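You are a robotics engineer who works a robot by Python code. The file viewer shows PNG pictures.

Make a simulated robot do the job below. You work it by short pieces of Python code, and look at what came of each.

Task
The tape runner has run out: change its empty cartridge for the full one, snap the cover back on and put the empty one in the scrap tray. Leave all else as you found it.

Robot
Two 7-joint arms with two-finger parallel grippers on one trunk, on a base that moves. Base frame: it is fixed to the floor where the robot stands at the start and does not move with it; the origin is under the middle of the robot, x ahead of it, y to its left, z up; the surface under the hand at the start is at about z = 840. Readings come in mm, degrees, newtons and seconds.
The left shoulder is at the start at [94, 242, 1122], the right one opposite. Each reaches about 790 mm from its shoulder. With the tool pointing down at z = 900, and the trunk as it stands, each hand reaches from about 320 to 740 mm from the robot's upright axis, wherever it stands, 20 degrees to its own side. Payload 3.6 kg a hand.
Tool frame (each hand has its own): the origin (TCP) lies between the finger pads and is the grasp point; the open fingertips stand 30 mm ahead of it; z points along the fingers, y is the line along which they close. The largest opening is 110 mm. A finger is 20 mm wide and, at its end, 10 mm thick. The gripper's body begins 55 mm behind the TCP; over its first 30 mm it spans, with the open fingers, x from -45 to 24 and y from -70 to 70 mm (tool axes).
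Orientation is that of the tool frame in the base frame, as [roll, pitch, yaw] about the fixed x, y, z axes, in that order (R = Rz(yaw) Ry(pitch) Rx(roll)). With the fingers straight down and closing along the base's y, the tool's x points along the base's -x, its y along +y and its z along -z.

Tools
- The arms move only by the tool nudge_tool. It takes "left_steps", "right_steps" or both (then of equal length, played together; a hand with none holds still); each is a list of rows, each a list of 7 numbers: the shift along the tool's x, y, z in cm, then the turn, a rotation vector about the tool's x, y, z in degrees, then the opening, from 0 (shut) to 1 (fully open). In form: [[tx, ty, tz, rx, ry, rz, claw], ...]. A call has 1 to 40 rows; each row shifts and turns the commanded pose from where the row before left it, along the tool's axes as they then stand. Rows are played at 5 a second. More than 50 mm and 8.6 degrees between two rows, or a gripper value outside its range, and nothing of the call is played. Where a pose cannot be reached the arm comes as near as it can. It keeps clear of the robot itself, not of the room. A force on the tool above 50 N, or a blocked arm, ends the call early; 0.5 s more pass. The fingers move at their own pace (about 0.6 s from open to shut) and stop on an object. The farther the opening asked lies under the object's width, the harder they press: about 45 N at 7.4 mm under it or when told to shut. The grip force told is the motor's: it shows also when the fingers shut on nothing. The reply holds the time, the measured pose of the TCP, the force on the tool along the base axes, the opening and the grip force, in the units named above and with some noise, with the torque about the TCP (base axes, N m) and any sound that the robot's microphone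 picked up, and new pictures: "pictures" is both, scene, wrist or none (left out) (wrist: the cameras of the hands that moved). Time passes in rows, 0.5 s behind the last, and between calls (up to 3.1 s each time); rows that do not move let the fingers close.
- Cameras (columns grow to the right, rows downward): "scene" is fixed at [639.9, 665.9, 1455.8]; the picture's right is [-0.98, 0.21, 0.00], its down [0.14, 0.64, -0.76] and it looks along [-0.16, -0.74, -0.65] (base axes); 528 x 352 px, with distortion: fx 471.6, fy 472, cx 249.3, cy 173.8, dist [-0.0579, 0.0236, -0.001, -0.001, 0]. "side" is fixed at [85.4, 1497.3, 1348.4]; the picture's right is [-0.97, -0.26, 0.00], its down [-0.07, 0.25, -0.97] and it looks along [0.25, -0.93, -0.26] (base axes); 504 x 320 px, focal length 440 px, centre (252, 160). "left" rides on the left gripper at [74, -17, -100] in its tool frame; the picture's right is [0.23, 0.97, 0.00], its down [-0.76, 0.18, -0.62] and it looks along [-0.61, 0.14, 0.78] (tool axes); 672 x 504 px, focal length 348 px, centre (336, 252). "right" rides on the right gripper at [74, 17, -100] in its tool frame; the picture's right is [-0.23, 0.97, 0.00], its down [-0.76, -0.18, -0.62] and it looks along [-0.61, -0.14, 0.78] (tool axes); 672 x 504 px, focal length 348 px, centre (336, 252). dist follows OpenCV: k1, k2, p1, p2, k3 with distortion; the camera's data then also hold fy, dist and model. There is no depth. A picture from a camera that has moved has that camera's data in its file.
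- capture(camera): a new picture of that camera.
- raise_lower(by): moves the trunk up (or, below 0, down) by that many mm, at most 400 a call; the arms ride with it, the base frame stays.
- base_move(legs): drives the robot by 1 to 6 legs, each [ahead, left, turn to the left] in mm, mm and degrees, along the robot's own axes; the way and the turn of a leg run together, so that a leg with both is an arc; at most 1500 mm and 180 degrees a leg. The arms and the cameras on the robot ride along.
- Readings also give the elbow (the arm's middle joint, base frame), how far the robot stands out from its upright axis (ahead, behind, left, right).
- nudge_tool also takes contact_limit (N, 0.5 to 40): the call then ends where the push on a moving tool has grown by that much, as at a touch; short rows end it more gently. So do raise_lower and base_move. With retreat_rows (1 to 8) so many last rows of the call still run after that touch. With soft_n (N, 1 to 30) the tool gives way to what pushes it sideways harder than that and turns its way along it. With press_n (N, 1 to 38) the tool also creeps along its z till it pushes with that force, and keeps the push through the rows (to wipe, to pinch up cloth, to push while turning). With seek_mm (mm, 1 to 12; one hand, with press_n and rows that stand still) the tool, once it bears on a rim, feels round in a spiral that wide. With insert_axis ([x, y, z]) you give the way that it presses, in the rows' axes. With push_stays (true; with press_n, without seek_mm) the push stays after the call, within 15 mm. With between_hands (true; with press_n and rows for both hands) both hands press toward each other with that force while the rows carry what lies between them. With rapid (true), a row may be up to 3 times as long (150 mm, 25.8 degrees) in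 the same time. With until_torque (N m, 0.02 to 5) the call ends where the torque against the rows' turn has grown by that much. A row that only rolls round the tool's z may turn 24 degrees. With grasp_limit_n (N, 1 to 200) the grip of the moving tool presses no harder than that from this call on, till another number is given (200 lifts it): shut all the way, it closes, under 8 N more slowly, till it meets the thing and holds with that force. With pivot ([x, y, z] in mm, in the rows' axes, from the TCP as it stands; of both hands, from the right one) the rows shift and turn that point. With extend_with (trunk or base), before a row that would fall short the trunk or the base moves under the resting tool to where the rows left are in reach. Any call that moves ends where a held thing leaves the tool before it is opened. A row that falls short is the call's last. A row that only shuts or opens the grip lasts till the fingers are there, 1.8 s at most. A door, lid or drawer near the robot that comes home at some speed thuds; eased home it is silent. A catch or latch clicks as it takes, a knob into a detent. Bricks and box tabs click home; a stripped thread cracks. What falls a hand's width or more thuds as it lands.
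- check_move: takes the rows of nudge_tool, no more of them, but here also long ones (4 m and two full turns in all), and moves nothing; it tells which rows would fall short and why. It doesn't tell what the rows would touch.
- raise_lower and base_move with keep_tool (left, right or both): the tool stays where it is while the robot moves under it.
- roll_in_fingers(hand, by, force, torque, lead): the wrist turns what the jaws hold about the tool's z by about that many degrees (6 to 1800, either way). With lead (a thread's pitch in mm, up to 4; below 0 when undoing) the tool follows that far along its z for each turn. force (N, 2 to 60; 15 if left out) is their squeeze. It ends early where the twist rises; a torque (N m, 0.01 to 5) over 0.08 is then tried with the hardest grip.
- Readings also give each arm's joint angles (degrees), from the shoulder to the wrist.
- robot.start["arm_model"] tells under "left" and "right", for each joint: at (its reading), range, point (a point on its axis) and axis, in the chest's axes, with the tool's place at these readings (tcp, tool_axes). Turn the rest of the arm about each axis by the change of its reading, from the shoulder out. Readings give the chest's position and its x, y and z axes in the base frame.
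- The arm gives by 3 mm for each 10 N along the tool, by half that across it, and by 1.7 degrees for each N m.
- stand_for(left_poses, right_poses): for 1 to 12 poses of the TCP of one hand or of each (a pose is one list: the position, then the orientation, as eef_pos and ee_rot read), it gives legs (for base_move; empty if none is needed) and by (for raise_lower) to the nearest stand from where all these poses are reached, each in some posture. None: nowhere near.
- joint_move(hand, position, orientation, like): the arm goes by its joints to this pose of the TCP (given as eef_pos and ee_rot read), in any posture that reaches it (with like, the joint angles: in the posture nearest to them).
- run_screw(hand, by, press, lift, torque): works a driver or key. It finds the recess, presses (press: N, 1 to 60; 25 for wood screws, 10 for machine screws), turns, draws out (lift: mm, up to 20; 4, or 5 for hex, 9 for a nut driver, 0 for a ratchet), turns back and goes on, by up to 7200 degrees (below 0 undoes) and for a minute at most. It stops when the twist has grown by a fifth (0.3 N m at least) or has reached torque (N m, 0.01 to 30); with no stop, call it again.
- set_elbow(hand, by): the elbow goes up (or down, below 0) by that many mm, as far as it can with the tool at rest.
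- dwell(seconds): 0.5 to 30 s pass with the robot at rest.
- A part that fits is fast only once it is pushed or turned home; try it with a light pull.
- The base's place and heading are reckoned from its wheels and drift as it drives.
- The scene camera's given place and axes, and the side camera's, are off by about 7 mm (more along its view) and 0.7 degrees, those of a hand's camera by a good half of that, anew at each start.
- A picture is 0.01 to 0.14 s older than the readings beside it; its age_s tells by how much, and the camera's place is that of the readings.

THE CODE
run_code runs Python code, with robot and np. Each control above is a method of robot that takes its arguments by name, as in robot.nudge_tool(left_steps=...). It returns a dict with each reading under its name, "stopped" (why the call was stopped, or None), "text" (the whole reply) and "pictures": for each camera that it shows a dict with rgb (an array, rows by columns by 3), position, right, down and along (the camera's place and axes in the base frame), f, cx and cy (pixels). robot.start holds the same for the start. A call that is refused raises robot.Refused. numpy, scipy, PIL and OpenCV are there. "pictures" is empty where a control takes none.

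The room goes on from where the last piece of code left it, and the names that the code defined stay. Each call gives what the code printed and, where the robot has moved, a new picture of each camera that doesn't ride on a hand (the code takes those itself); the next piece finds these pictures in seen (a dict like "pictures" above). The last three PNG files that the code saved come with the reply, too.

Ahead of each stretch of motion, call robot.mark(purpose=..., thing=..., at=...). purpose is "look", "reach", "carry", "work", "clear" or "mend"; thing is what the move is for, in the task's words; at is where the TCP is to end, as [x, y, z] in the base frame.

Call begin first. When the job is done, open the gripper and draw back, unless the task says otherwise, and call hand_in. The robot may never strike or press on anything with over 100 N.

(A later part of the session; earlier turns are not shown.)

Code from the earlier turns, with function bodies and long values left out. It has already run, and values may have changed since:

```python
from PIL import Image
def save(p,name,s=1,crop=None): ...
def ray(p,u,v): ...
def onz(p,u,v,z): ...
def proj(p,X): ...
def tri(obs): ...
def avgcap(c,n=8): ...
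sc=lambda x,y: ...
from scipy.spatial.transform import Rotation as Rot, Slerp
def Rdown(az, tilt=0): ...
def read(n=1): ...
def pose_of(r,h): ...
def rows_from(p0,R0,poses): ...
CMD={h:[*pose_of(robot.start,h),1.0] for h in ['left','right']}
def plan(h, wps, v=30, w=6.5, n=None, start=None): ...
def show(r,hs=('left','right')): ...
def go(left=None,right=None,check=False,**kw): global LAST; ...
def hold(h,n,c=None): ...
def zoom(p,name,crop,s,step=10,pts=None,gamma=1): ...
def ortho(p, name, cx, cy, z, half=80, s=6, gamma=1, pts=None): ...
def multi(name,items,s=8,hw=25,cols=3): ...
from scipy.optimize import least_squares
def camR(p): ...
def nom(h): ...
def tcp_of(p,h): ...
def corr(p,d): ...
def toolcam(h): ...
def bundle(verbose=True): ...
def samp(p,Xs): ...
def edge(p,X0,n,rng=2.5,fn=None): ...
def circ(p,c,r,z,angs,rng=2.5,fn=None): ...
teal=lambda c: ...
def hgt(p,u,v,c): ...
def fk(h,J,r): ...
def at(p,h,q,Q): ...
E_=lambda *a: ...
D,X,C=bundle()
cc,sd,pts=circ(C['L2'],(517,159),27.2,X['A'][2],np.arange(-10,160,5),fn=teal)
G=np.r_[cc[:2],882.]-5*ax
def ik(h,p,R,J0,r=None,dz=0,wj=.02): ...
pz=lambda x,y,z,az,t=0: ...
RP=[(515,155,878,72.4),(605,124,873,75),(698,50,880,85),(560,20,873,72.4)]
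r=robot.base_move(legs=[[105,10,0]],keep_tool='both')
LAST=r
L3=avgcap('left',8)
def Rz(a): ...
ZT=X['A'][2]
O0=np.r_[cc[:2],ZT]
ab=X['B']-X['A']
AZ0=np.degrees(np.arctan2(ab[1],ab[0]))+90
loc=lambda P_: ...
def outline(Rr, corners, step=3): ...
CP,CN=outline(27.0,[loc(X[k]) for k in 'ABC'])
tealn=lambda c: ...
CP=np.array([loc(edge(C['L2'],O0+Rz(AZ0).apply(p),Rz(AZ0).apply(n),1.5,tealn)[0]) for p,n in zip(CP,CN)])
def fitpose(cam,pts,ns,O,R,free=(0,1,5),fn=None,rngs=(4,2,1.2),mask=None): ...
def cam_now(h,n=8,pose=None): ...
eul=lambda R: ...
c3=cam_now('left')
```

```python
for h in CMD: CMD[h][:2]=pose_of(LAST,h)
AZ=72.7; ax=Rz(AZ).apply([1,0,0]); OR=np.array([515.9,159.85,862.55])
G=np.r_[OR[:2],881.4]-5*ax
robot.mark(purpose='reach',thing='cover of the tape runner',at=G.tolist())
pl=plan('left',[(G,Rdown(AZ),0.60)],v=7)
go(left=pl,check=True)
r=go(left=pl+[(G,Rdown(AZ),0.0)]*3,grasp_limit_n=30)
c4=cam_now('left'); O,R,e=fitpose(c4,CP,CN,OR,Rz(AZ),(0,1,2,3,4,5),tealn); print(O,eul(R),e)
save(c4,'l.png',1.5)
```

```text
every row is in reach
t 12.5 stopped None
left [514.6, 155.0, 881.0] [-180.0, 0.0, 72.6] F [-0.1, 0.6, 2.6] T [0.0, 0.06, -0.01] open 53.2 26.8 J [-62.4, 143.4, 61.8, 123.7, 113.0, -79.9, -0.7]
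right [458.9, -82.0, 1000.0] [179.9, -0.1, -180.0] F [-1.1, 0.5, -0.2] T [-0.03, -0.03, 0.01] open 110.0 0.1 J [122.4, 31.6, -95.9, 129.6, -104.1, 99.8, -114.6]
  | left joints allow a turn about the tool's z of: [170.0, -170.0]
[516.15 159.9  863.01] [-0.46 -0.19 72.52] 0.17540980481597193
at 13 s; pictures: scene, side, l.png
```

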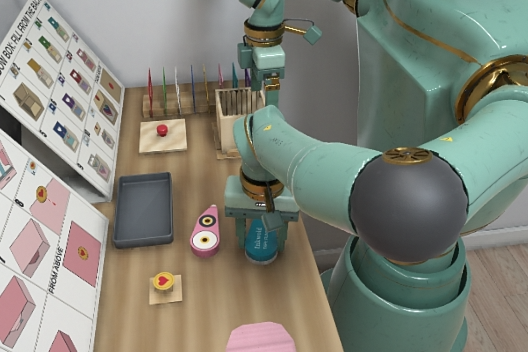

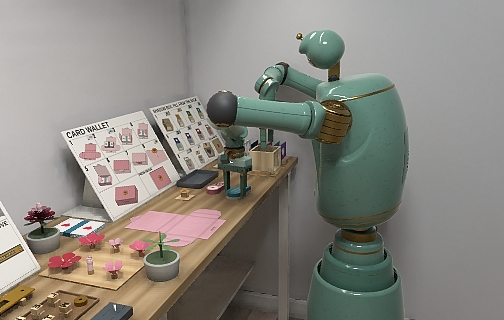

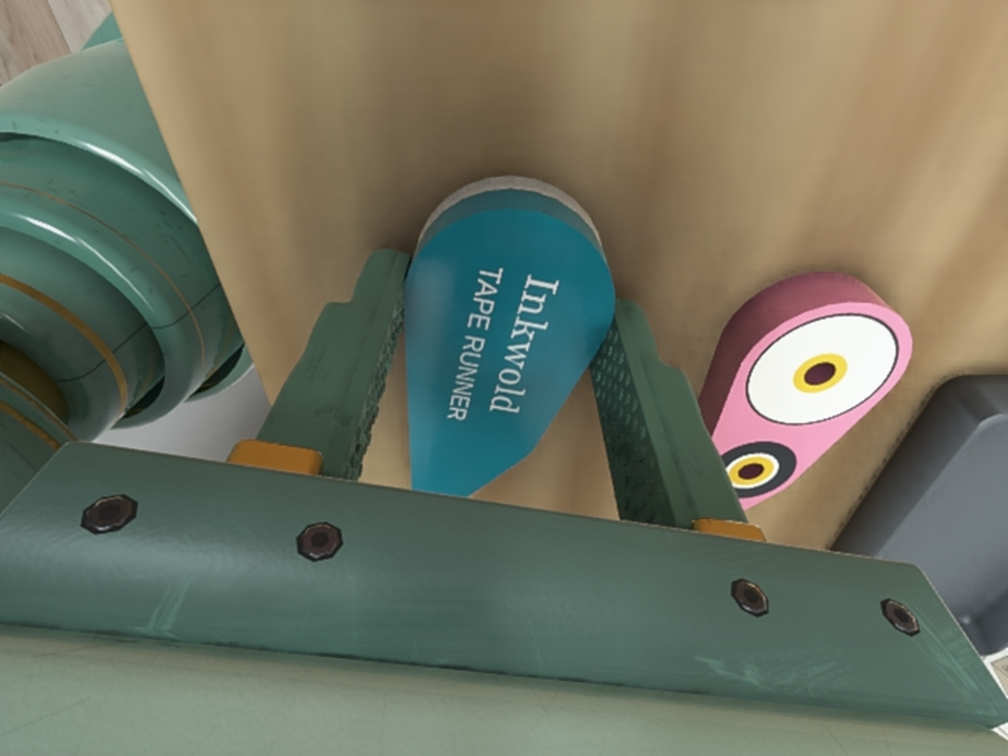

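```python
S4=avgcap('scene',8); R4=avgcap('right',8)
robot.mark(purpose='work',thing='cover of the tape runner',at=(G+[0,0,7]).tolist())
pl=plan('left',[(G+[0,0,7],Rdown(AZ),0.0)],n=4)
r=go(left=pl+[pl[-1]]*2,contact_limit=20)
c5=cam_now('left'); S5=avgcap('scene',8); R5=avgcap('right',8)
save(c5,'l.png',1.5)
multi('a.png',[(S4,262,240,1),(S5,262,240,1),(R4,620,105,1),(R5,620,105,1)],s=6,hw=45,cols=2)
```

```text
t 13.9 stopped None
left [515.7, 155.1, 886.5] [179.9, 0.0, 72.6] F [0.3, 0.5, -0.3] T [0.02, 0.0, 0.03] open 53.2 27.0 J [-61.3, 143.2, 61.9, 123.9, 114.1, -80.2, -0.9]
right [459.0, -82.0, 1000.0] [179.9, -0.1, -180.0] F [-0.2, 0.6, 0.3] T [-0.03, 0.0, -0.01] open 110.0 0.0 J [122.4, 31.6, -95.9, 129.6, -104.0, 99.8, -114.7]
  | left joints allow a turn about the tool's z of: [170.0, -170.0]
at 14 s; pictures: scene, side, l.png, _t.png, a.png
```

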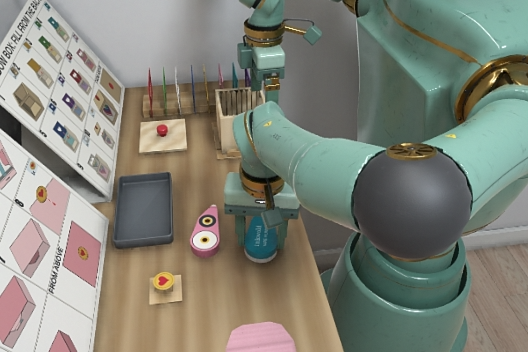

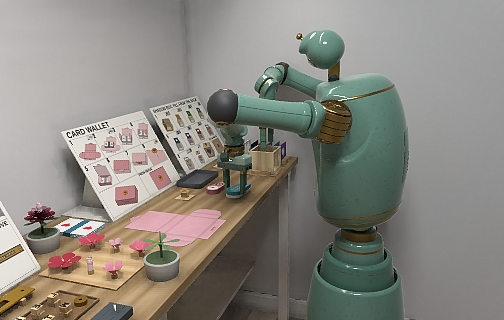

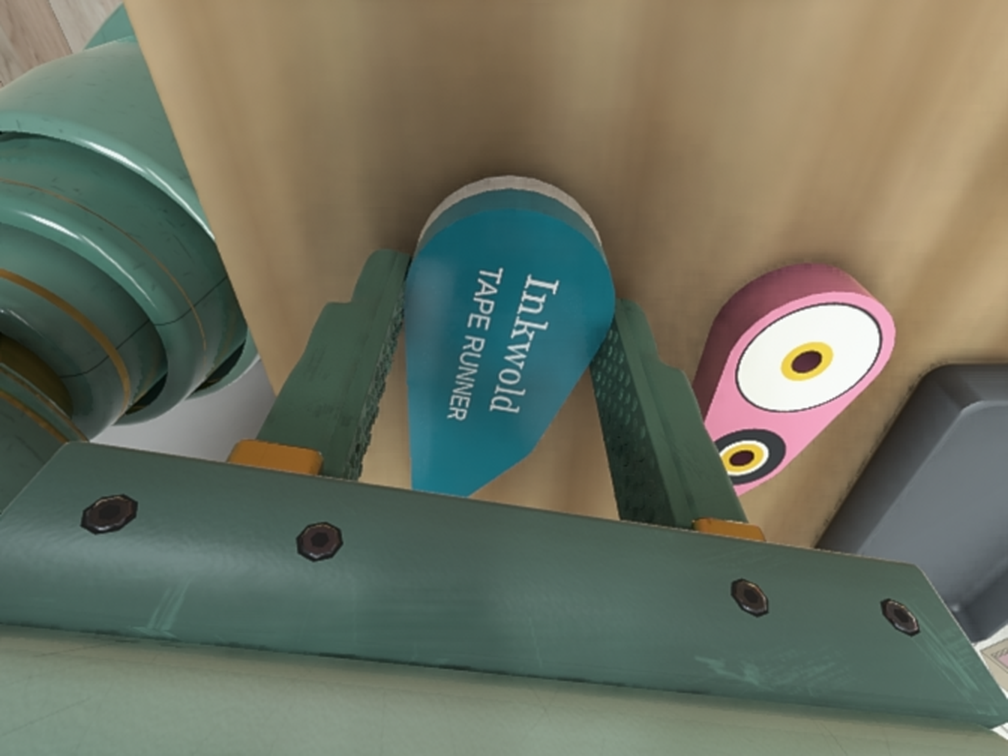

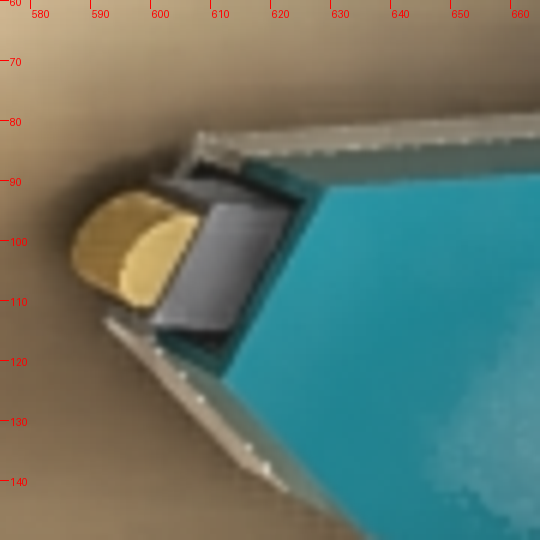

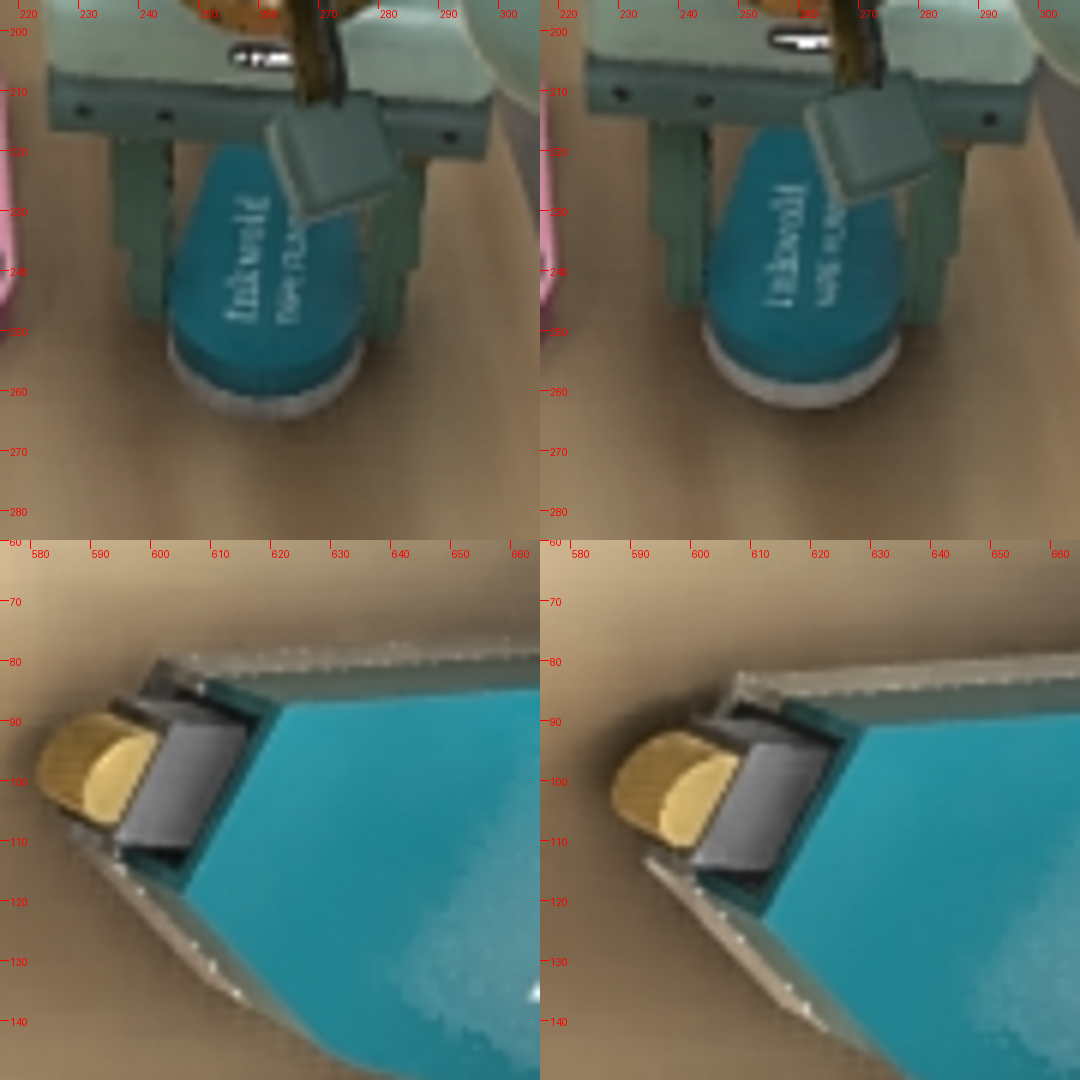

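```python
print('tip pred',proj(corr(toolcam('left'),D['left']),[[9.57,-27.3,28.86],[9.57,27.3,28.86]]))
n1=tri([(C['R0'],603.7,87.7),(C['L0'],33.5,164.2)]);n2=tri([(C['R0'],593.7,108.2),(C['L0'],33,175.3)])
print(loc(n1[0]),n1[1],loc(n2[0]),n2[1])
zn=(n1[0][2]+n2[0][2])/2
for uv in [(298.5,262),(305,268.3),(312,264.5)]: print(loc(onz(C['L1'],*uv,zn-.5)))
for uv in [(600.5,90),(588.7,98),(593.5,105.3)]: print(loc(onz(C['R0'],*uv,zn-.5)))
print('box top',tri([(C['R0'],412/1.5+14,205/1.5),(C['S'],268,114)]))
W=lambda x,y,z:OR+Rz(AZ).apply([x,y,z])
RN=Rdown(AZ,-35)
lead=W(-80.5,6.5,0)            # leading edge of the closed fingertips
TN=lead-RN.apply([9.6,0,28.9]); pre=TN+[0,0,14]-4*ax; print(TN,pre)
plR=plan('right',[((466,0,965),Rdown(100,-25),0.15),(pre,RN,0.0)],w=7.5)
print(len(plR)); go(right=plR+[(TN,RN,0)],check=True)
zoom(c5,'a.png',(230,110,450,260),5,pts=proj(corr(toolcam('left'),D['left']),[[9.57,-27.3,28.86],[9.57,27.3,28.86]]),gamma=.7)
```

```text
tip pred [[274.02 170.1 ]
 [405.97 197.85]]
[-83.65  12.33  -6.23] [np.float64(0.09988979748025789), np.float64(0.09988979748036372)] [-83.71   0.48  -6.36] [np.float64(0.5906497331361219), np.float64(0.5906497331362839)]
[-85.11  11.33  -6.79]
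[-89.34   6.09  -6.79]
[-84.84   2.39  -6.79]
[-84.58  10.86  -6.79]
[-89.5    5.68  -6.79]
[-84.04   1.59  -6.79]
box top (array([ 442.12, -103.15,  934.91]), [np.float64(1.7791348277204206), np.float64(1.7791348277205552)])
[478.49  61.59 880.72] [477.3   57.77 894.72]
21
every row is in reach
at 14 s; pictures: scene, side, a.png
```

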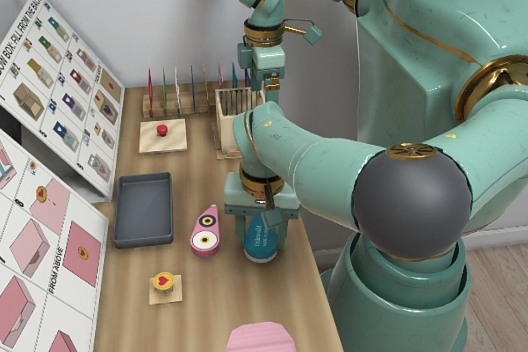

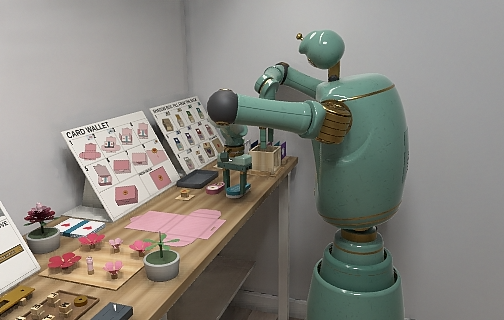

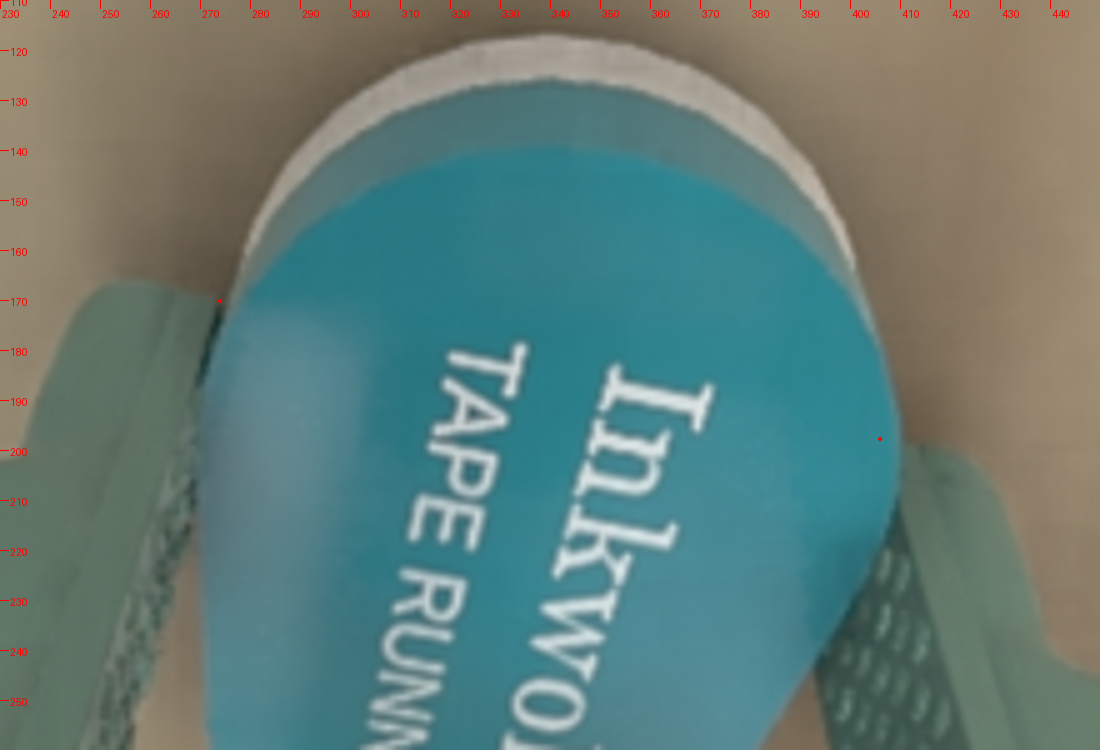

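```python
TN=W(-79.4,6.4,-8.8)-RN.apply([9.6,0,28.9]); pre=TN+[0,0,10]-7*ax
plR=plan('right',[((466,0,965),Rdown(100,-25),0.35),(pre,RN,0.24)],w=7.5)
plL=plan('left',[(G+[0,0,1.0],Rdown(AZ),0.0)],n=6)
go(left=plL,right=plR,check=True)
robot.mark(purpose='reach',thing='nose of the empty cartridge, to hold the tape runner down',at=TN.tolist())
r=go(left=plL,right=plR,grasp_limit_n=200)
print(pre,TN)
r6=cam_now('right'); c6=cam_now('left')
save(r6,'r.png',2); save(c6,'l.png',1.5)
```

```text
every row is in reach
t 18.7 stopped None
left [514.5, 154.5, 881.7] [179.9, 0.0, 72.6] F [0.7, -0.1, -0.1] T [0.0, 0.02, 0.01] open 52.9 43.6 J [-61.9, 143.4, 61.5, 123.8, 113.1, -79.7, -0.9]
right [476.9, 52.6, 881.7] [179.9, -35.0, 72.7] F [-0.6, 0.5, 0.7] T [-0.02, -0.02, 0.01] open 27.9 0.1 J [83.1, 25.1, -89.9, 127.6, -147.7, 75.3, 11.7]
  | left joints allow a turn about the tool's z of: [170.0, -170.0]
  | right joints allow a turn about the tool's z of: [180.0, -270.0]
[476.83  55.93 881.92] [478.91  62.61 871.92]
at 19 s; pictures: scene, side, r.png, l.png
```

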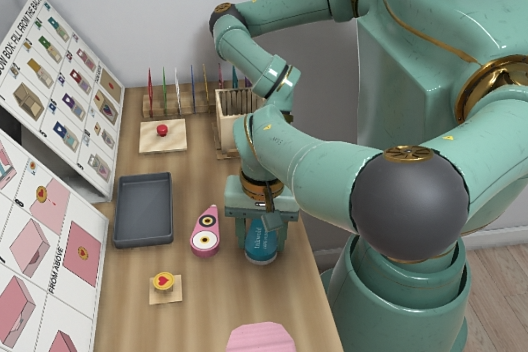

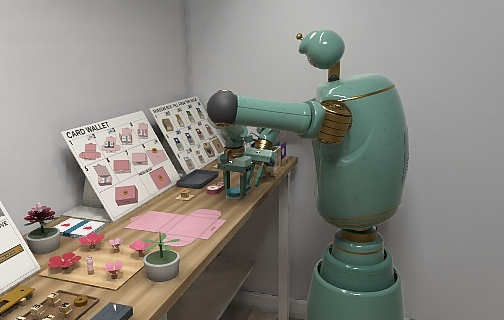

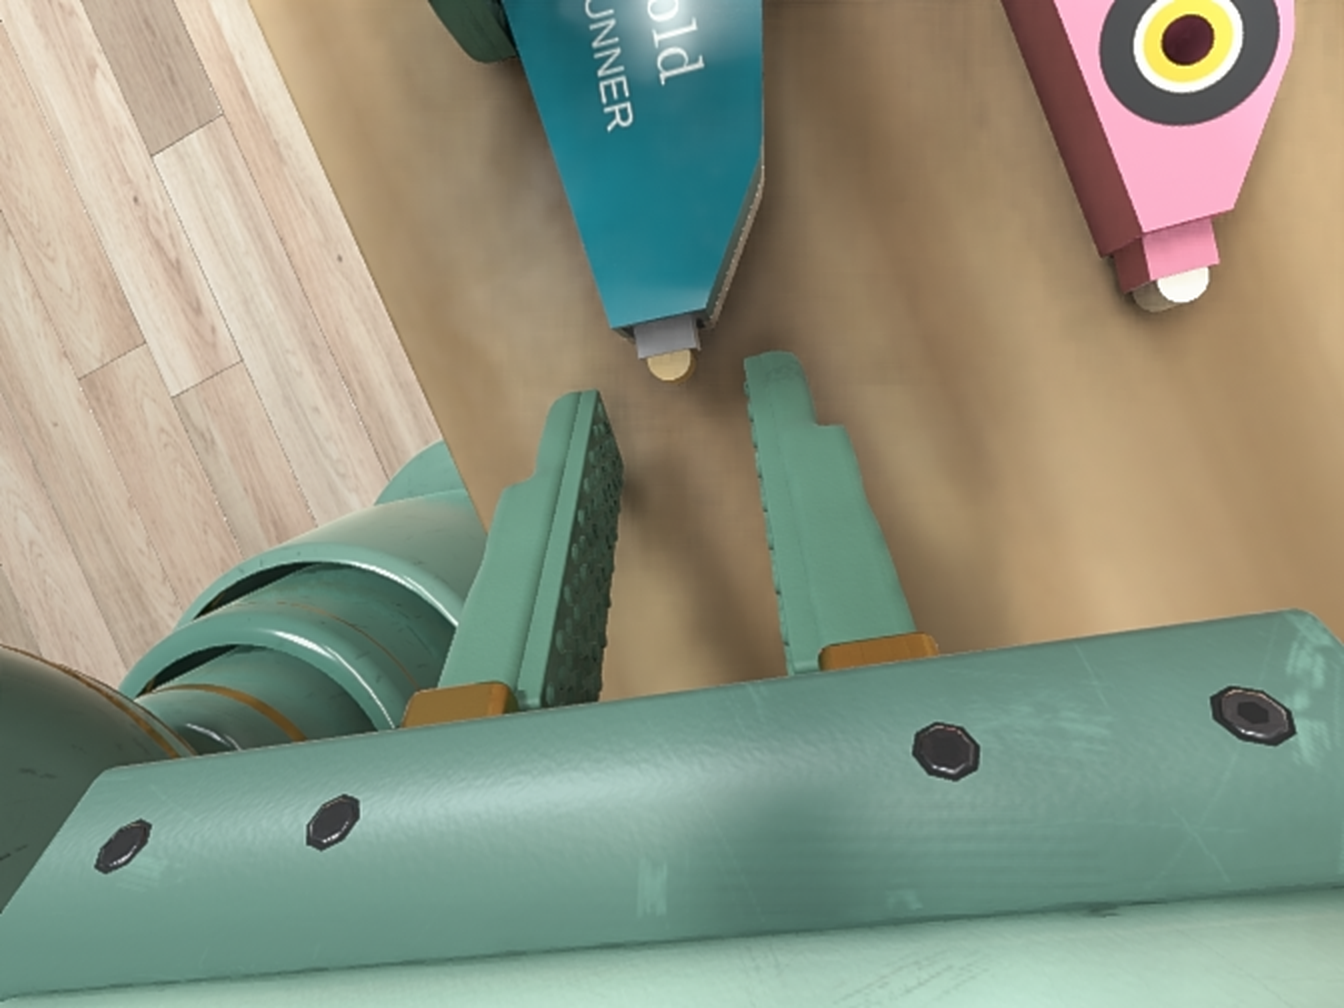

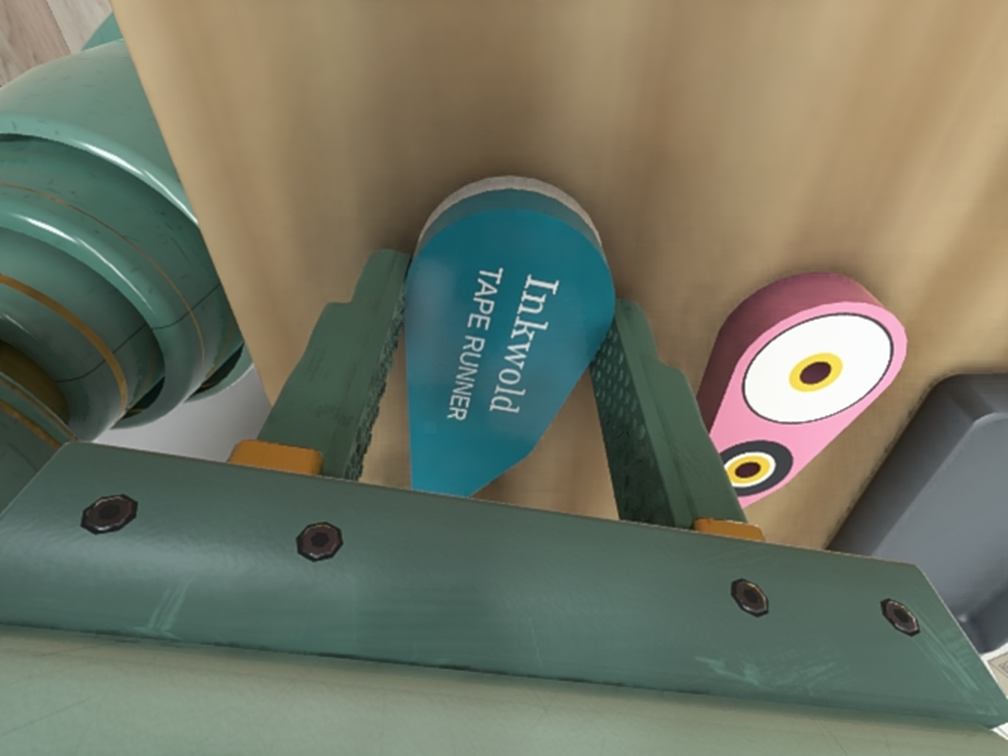

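```python
print(tcp_of(robot.capture(camera='right')['pictures']['right'],'right')[0],fk('right',LAST['right_joint angles'],LAST)[0],LAST['chest position'],LAST['robot x, y, heading'])
m=CP[:,0]<-25
for fr in [(0,1,5),(0,1,2,5)]:
    O,R,e=fitpose(r6,CP,CN,OR,Rz(AZ),fr,tealn,mask=m); print(O,eul(R),e,'nose',O+R.apply([-78,6.4,0]))
print('planned nose',W(-78,6.4,0))
O,R,e=fitpose(c6,CP,CN,OR,Rz(AZ),(0,1,2,3,4,5),tealn,mask=CP[:,0]>-68); print('left',O,eul(R),e,'nose',O+R.apply([-78,6.4,0]))
q,Q=pose_of(LAST,'right')
fp=proj(r6,[q+Q.apply([x,y*14.65,28.86]) for x in(9.57,-9.57) for y in(-1,1)])
zoom(r6,'a.png',(270,130,420,250),8,pts=fp)
zoom(r6,'b.png',(490,0,660,170),6)
```

```text
[476.74  54.68 881.85] [475.7   53.1  883.72] [176.8, 9.6, 1127.2] [104.1, 10.5, -0.1]
[516.5  158.84 862.55] [ 0.    0.   72.57] 0.22239254111186577 nose [487.04  86.33 862.55]
[516.47 158.86 862.02] [ 0.    0.   72.53] 0.1964810412965144 nose [486.96  86.38 862.02]
planned nose [486.59  87.28 862.55]
left [516.08 159.26 863.52] [-0.53  0.04 72.48] 0.05132829119831261 nose [486.49  86.81 863.52]
at 19 s; pictures: a.png, b.png
```

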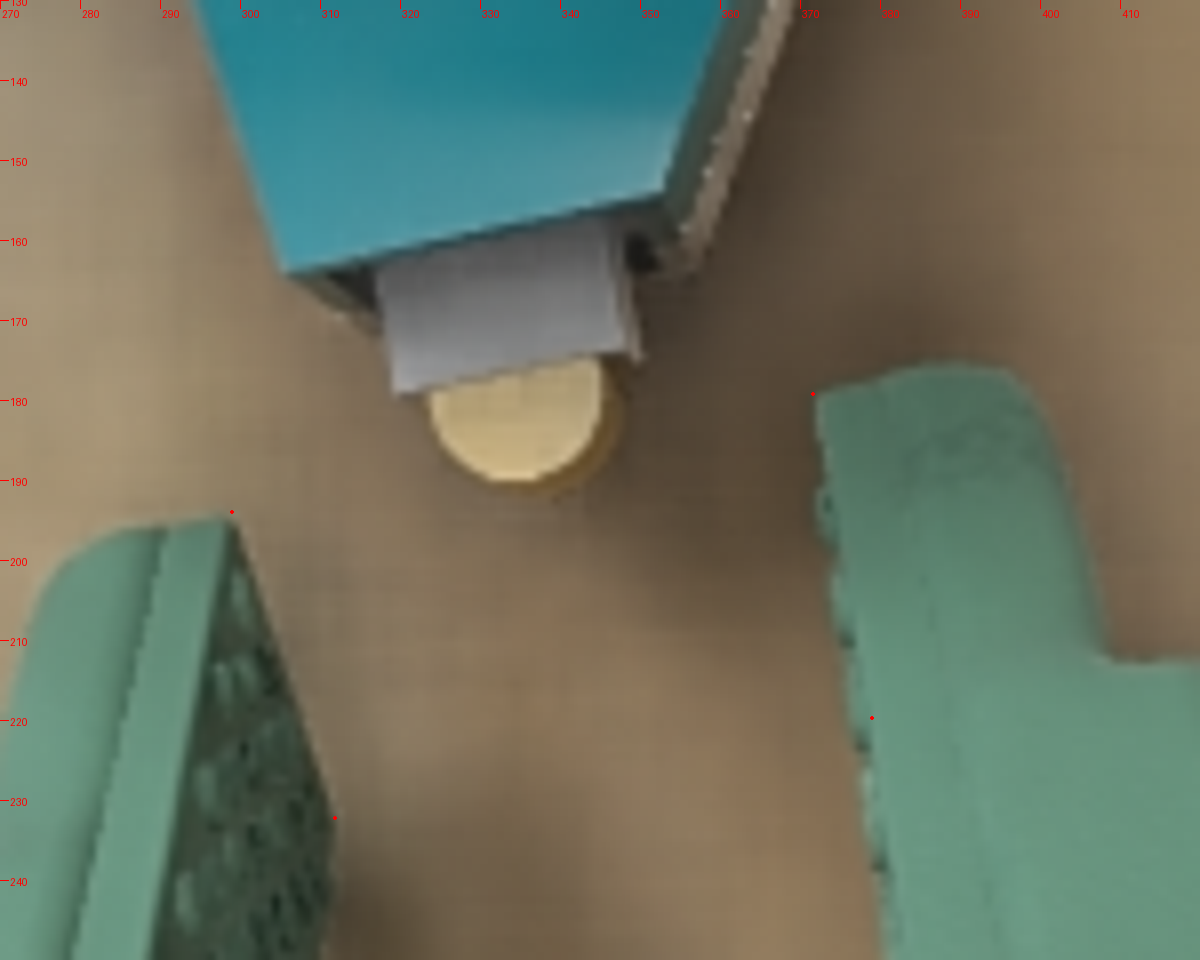

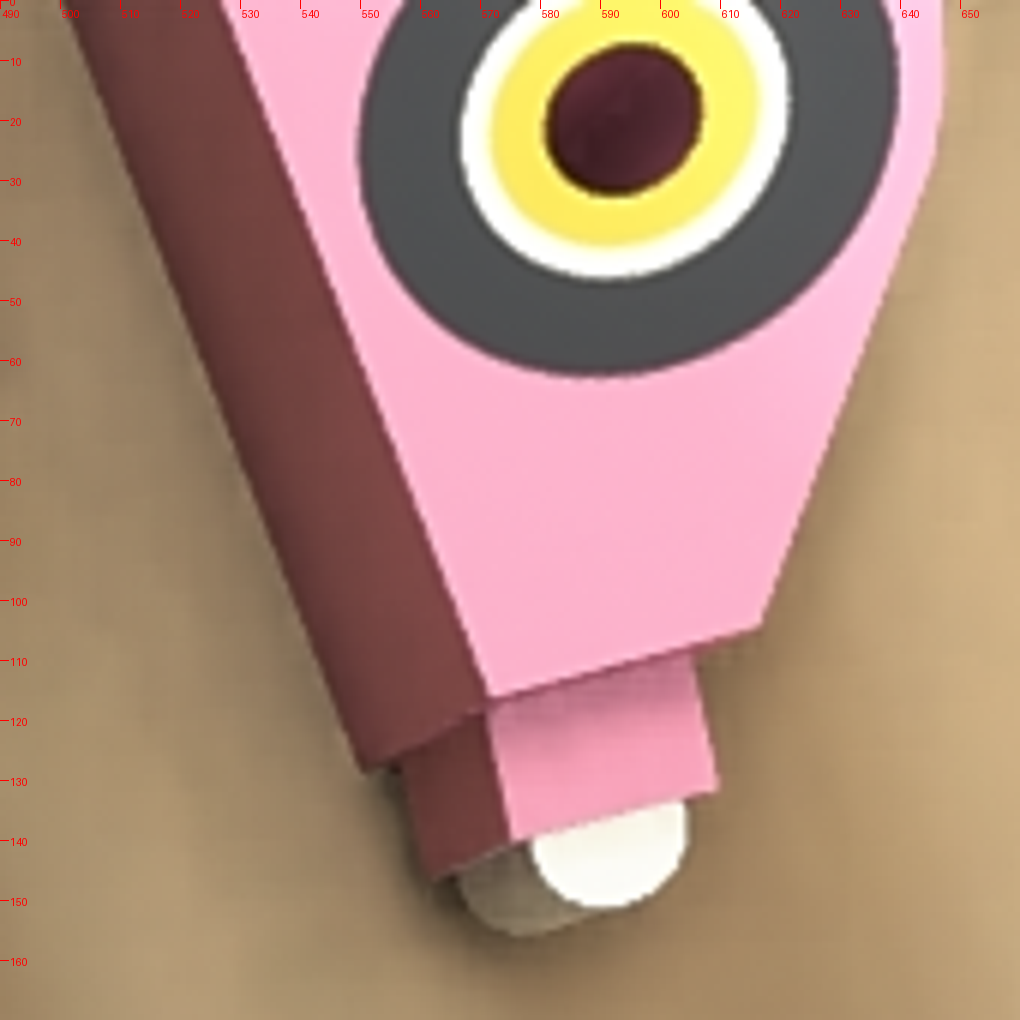

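```python
T2=CMD['right'][0]+np.array([2.38,9.11,-10.1])-0.6*ax
pl=plan('right',[(T2,RN,0.19)],n=4)
r=go(right=pl,contact_limit=5)
r7=cam_now('right'); q,Q=pose_of(LAST,'right')
O,R,e=fitpose(r7,CP,CN,OR,Rz(AZ),(0,1,2,5),tealn,mask=CP[:,0]<-20); print(O,eul(R),e)
print('leading corner in runner frame',R.inv().apply(q+Q.apply([9.57,0,28.86])-O))
zoom(r7,'a.png',(270,130,420,250),8)
```

```text
t 20.0 stopped None
left [514.5, 154.6, 881.7] [179.9, 0.0, 72.6] F [0.0, 0.7, 0.3] T [0.0, 0.01, 0.02] open 52.9 43.8 J [-61.9, 143.4, 61.5, 123.8, 113.1, -79.7, -0.9]
right [478.7, 62.1, 871.9] [180.0, -35.0, 72.7] F [0.3, 0.4, -0.4] T [0.01, 0.01, -0.01] open 21.9 0.0 J [81.9, 23.4, -90.7, 125.3, -148.8, 74.4, 11.7]
  | right joints allow a turn about the tool's z of: [180.0, -260.0]
[516.38 159.38 863.13] [ 0.    0.   72.59] 0.24321519308474573
leading corner in runner frame [-79.7    6.9   -9.39]
at 20 s; pictures: scene, side, a.png
```

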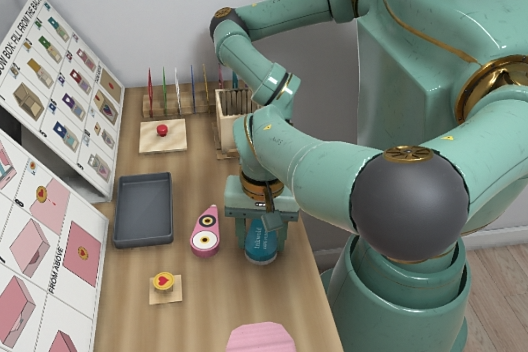

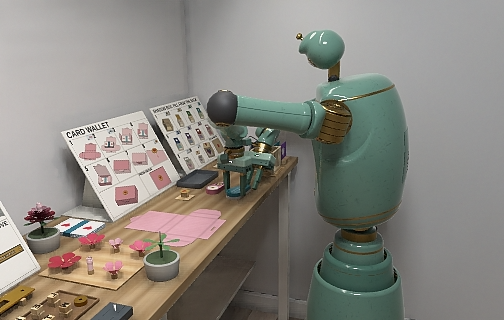

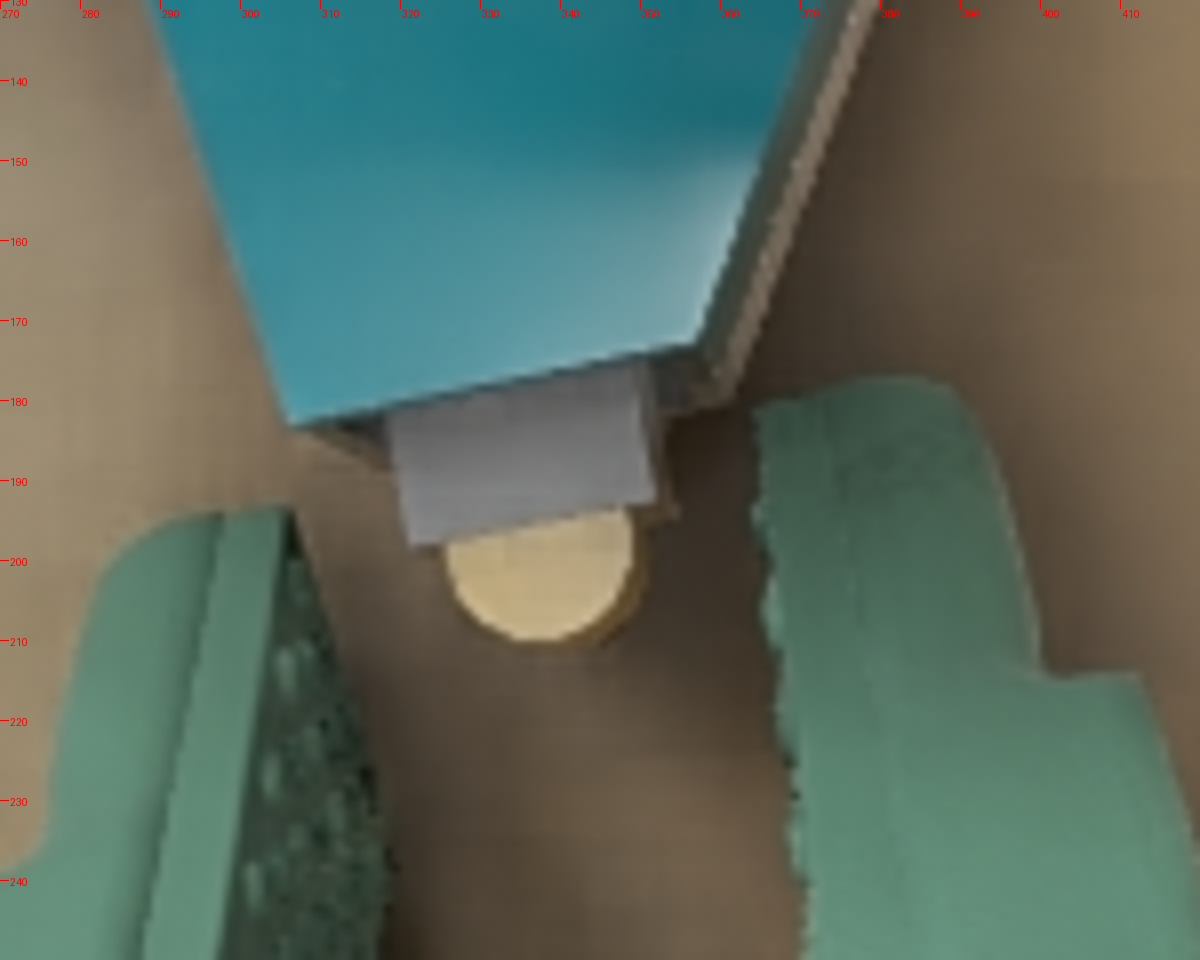

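```python
T3=T2+Rz(AZ).apply([0.6,-0.5,0])
r=go(right=[(T3,RN,0.12)]+[(T3,RN,0.0)]*2)
r8=cam_now('right')
if r['right_opening']>8.5:
    robot.mark(purpose='work',thing='cover of the tape runner',at=(G+[0,0,10]).tolist())
    pl=plan('left',[(G+[0,0,10],Rdown(AZ),0.0)],n=5)
    r=go(left=pl+[pl[-1]]*2,contact_limit=20)
r9=cam_now('right'); c9=cam_now('left'); S9=avgcap('scene',8); D9=avgcap('side',8)
save(c9,'l.png',1.5)
def multi(name,items,s=8,hw=25,cols=3):
    ims=[]
    for it in items:
        p,u,v=it[:3]
        zoom(p,name,(int(u)-hw,int(v)-hw,int(u)+hw,int(v)+hw),s,gamma=it[3] if len(it)>3 else 0.7); ims.append(Image.open(name).copy())
    w=2*hw*s; M=Image.new('RGB',(w*cols,w*(-(-len(ims)//cols))))
    for i,im in enumerate(ims): M.paste(im,((i%cols)*w,(i//cols)*w))
    M.save(name)
multi('a.png',[(r8,336,180),(r9,336,180),(S9,262,240),(D9,240,185)],s=6,hw=45,cols=2)
```

```text
t 21.2 stopped None
left [514.5, 154.7, 881.5] [179.9, -0.1, 72.6] F [-0.2, 1.1, -0.3] T [-0.03, 0.0, 0.02] open 52.9 43.8 J [-61.9, 143.4, 61.5, 123.8, 113.1, -79.7, -0.9]
right [478.6, 63.4, 871.3] [-180.0, -35.0, 72.7] F [0.4, -0.2, 0.7] T [0.02, -0.01, 0.0] open 11.0 45.0 J [81.8, 23.4, -90.6, 125.2, -148.7, 74.3, 11.6]
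  | right joints allow a turn about the tool's z of: [180.0, -270.0]
t 22.8 stopped None
left [515.1, 155.0, 888.6] [179.9, -0.5, 72.5] F [0.3, 0.4, -3.5] T [0.2, -0.08, 0.04] open 52.8 43.4 J [-60.5, 143.5, 61.5, 124.1, 114.5, -80.2, -0.7]
right [478.6, 62.0, 872.8] [180.0, -35.3, 72.7] F [-0.6, -0.1, 3.9] T [0.18, -0.07, 0.02] open 11.0 45.4 J [81.8, 23.6, -90.5, 125.5, -148.8, 74.1, 11.6]
  | left joints allow a turn about the tool's z of: [170.0, -170.0]
at 23 s; pictures: scene, side, l.png, a.png
```

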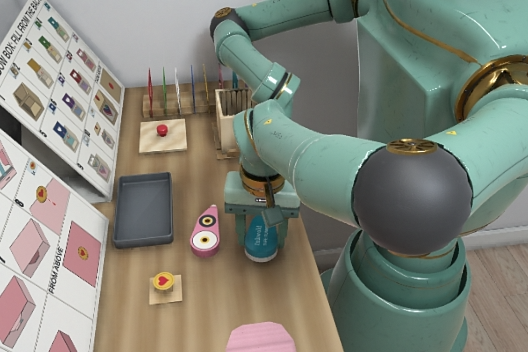

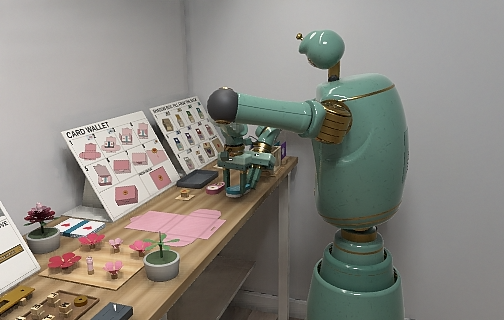

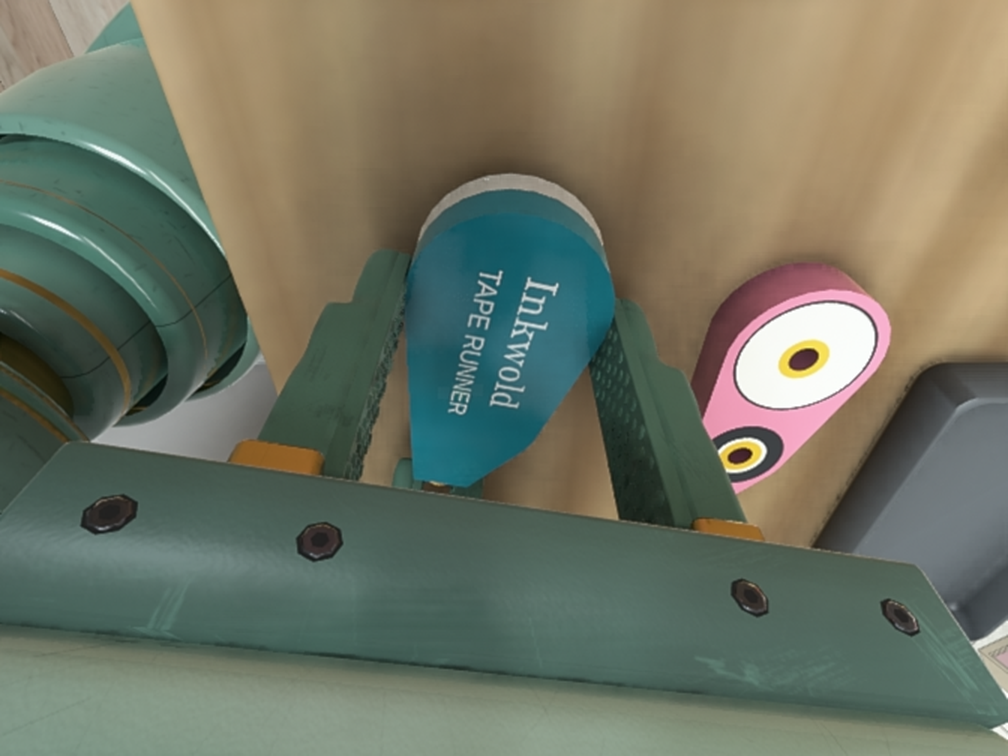

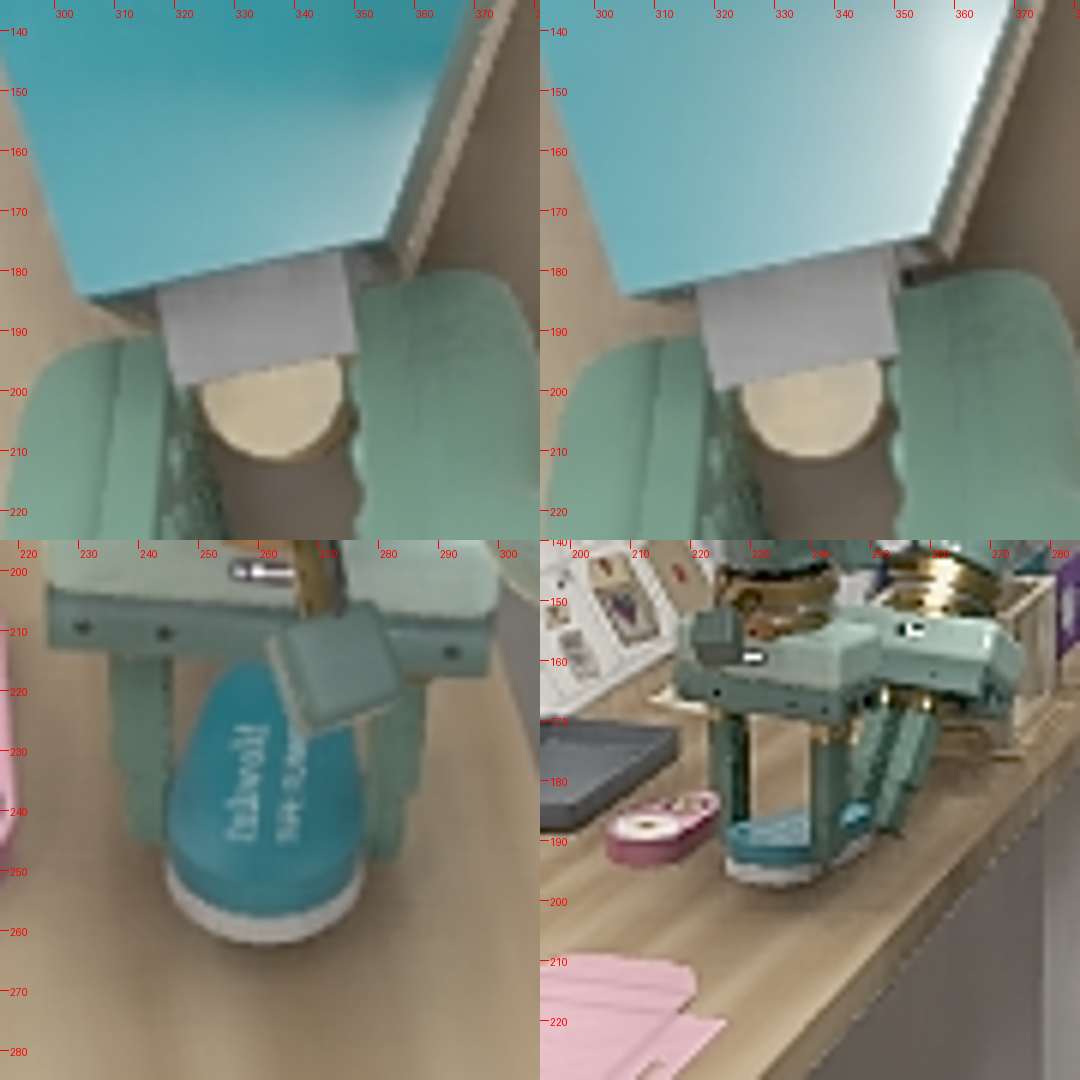

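```python
AZ=72.6; ax=Rz(AZ).apply([1,0,0])
RL=Rdown(AZ,35)
def about(pw,pt,R): return pw-R.apply(pt)
LC=[9.6,0,28.9]
c_now=G+Rdown(AZ).apply(LC); c_new=W(2,0,0); c_new[2]=c_now[2]+0.2
plL=plan('left',[(G+[0,0,.3],Rdown(AZ),0.0)],n=3); plL+=[(G+[0,0,.3],Rdown(AZ),0.57)]
n=9
for i in range(1,n+1):
    t=i/n; e=3*t*t-2*t**3; R_=Rdown(AZ,35*e); plL.append((about(c_now+(c_new-c_now)*e+[0,0,2*np.sin(np.pi*t)],LC,R_),R_,0.57))
GL=plL[-1][0]
TB=T3+Rz(AZ).apply([79.4-16,-6.4,-0.3])
plR=hold('right',3)+hold('right',1,0.58)
plR+=plan('right',[(T3+Rz(AZ).apply([3,-2,4]),RN,.58),(T3+Rz(AZ).apply([35,-6.4,5]),RN,.58),(TB+[0,0,1.5],RN,0.58)],n=11,start=(T3,RN,.58))
print(GL,TB); go(left=plL,right=plR,check=True)
print(ik('left',GL,RL,np.array(LAST['left_joint angles'])),ik('right',TB,RN,np.array(LAST['right_joint angles'])))
zoom(D9,'a.png',(190,80,310,210),7)
```

```text
[519.1  170.07 881.88] [504.75 123.47 871.52]
every row is in reach
(array([-66.  , 125.51,  58.24, 116.31, 135.84, -55.17, -51.56]), np.float64(0.021206696868139745)) (array([  82.46,   12.17,  -89.68,  111.59, -146.11,   73.3 ,    9.26]), np.float64(0.0031890042990709608))
at 23 s; pictures: scene, side, a.png
```

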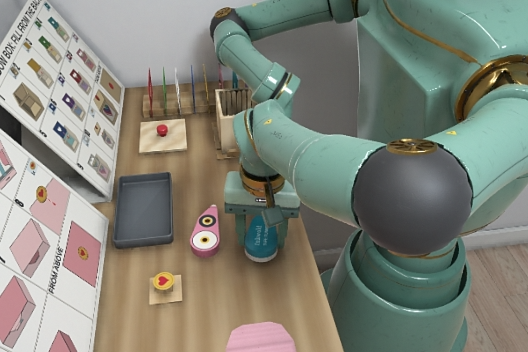

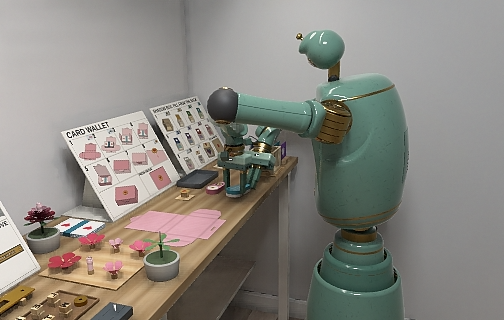

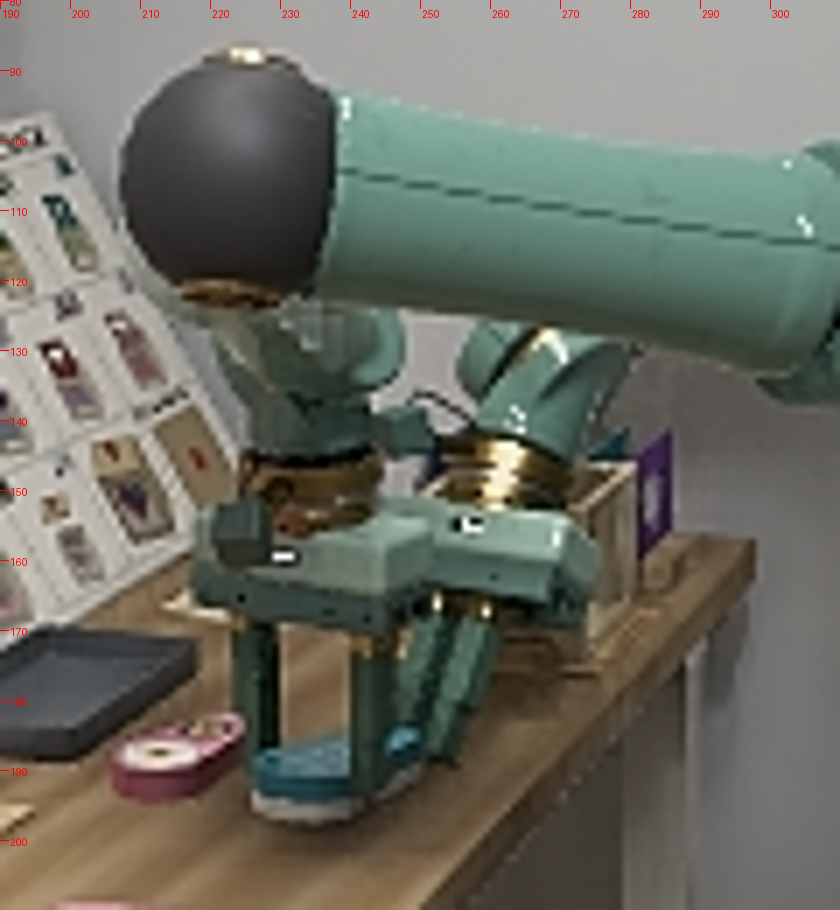

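```python
robot.mark(purpose='reach',thing='base of the tape runner, beside the grip on its cover',at=TB.tolist())
r=go(left=plL,right=plR)
r10=cam_now('right'); c10=cam_now('left')
save(r10,'r.png',1.5); save(c10,'l.png',1.5)
O,R,e=fitpose(r10,CP,CN,OR,Rz(AZ),(0,1,2,5),tealn,mask=(CP[:,0]>5)|((CP[:,0]<-15)&(CP[:,0]>-60))); print(O,eul(R),e)
q,Q=pose_of(LAST,'right');print('right leading corner',R.inv().apply(q+Q.apply(LC)-O))
q,Q=pose_of(LAST,'left');print('left low corner',R.inv().apply(q+Q.apply(LC)-O))
```

```text
t 26.4 stopped None
left [520.4, 169.5, 881.9] [179.8, 35.2, 72.4] F [-0.4, 0.0, 1.0] T [-0.02, 0.03, 0.0] open 62.8 0.0 J [-61.1, 127.1, 52.3, 116.5, 138.8, -51.9, -55.5]
right [504.6, 122.0, 872.0] [179.7, -34.9, 72.9] F [0.1, -0.9, 0.1] T [-0.03, 0.02, -0.01] open 63.6 0.2 J [82.9, 12.3, -89.6, 112.3, -146.3, 73.9, 9.5]
  | left joints allow a turn about the tool's z of: [120.0, -250.0]
  | right joints allow a turn about the tool's z of: [180.0, -280.0]
[516.2  159.39 862.86] [ 0.    0.   72.49] 0.04579769950267925
right leading corner [-14.74  -0.16  -9.07]
left low corner [  2.09  -1.05 -10.11]
at 26 s; pictures: scene, side, r.png, l.png
```

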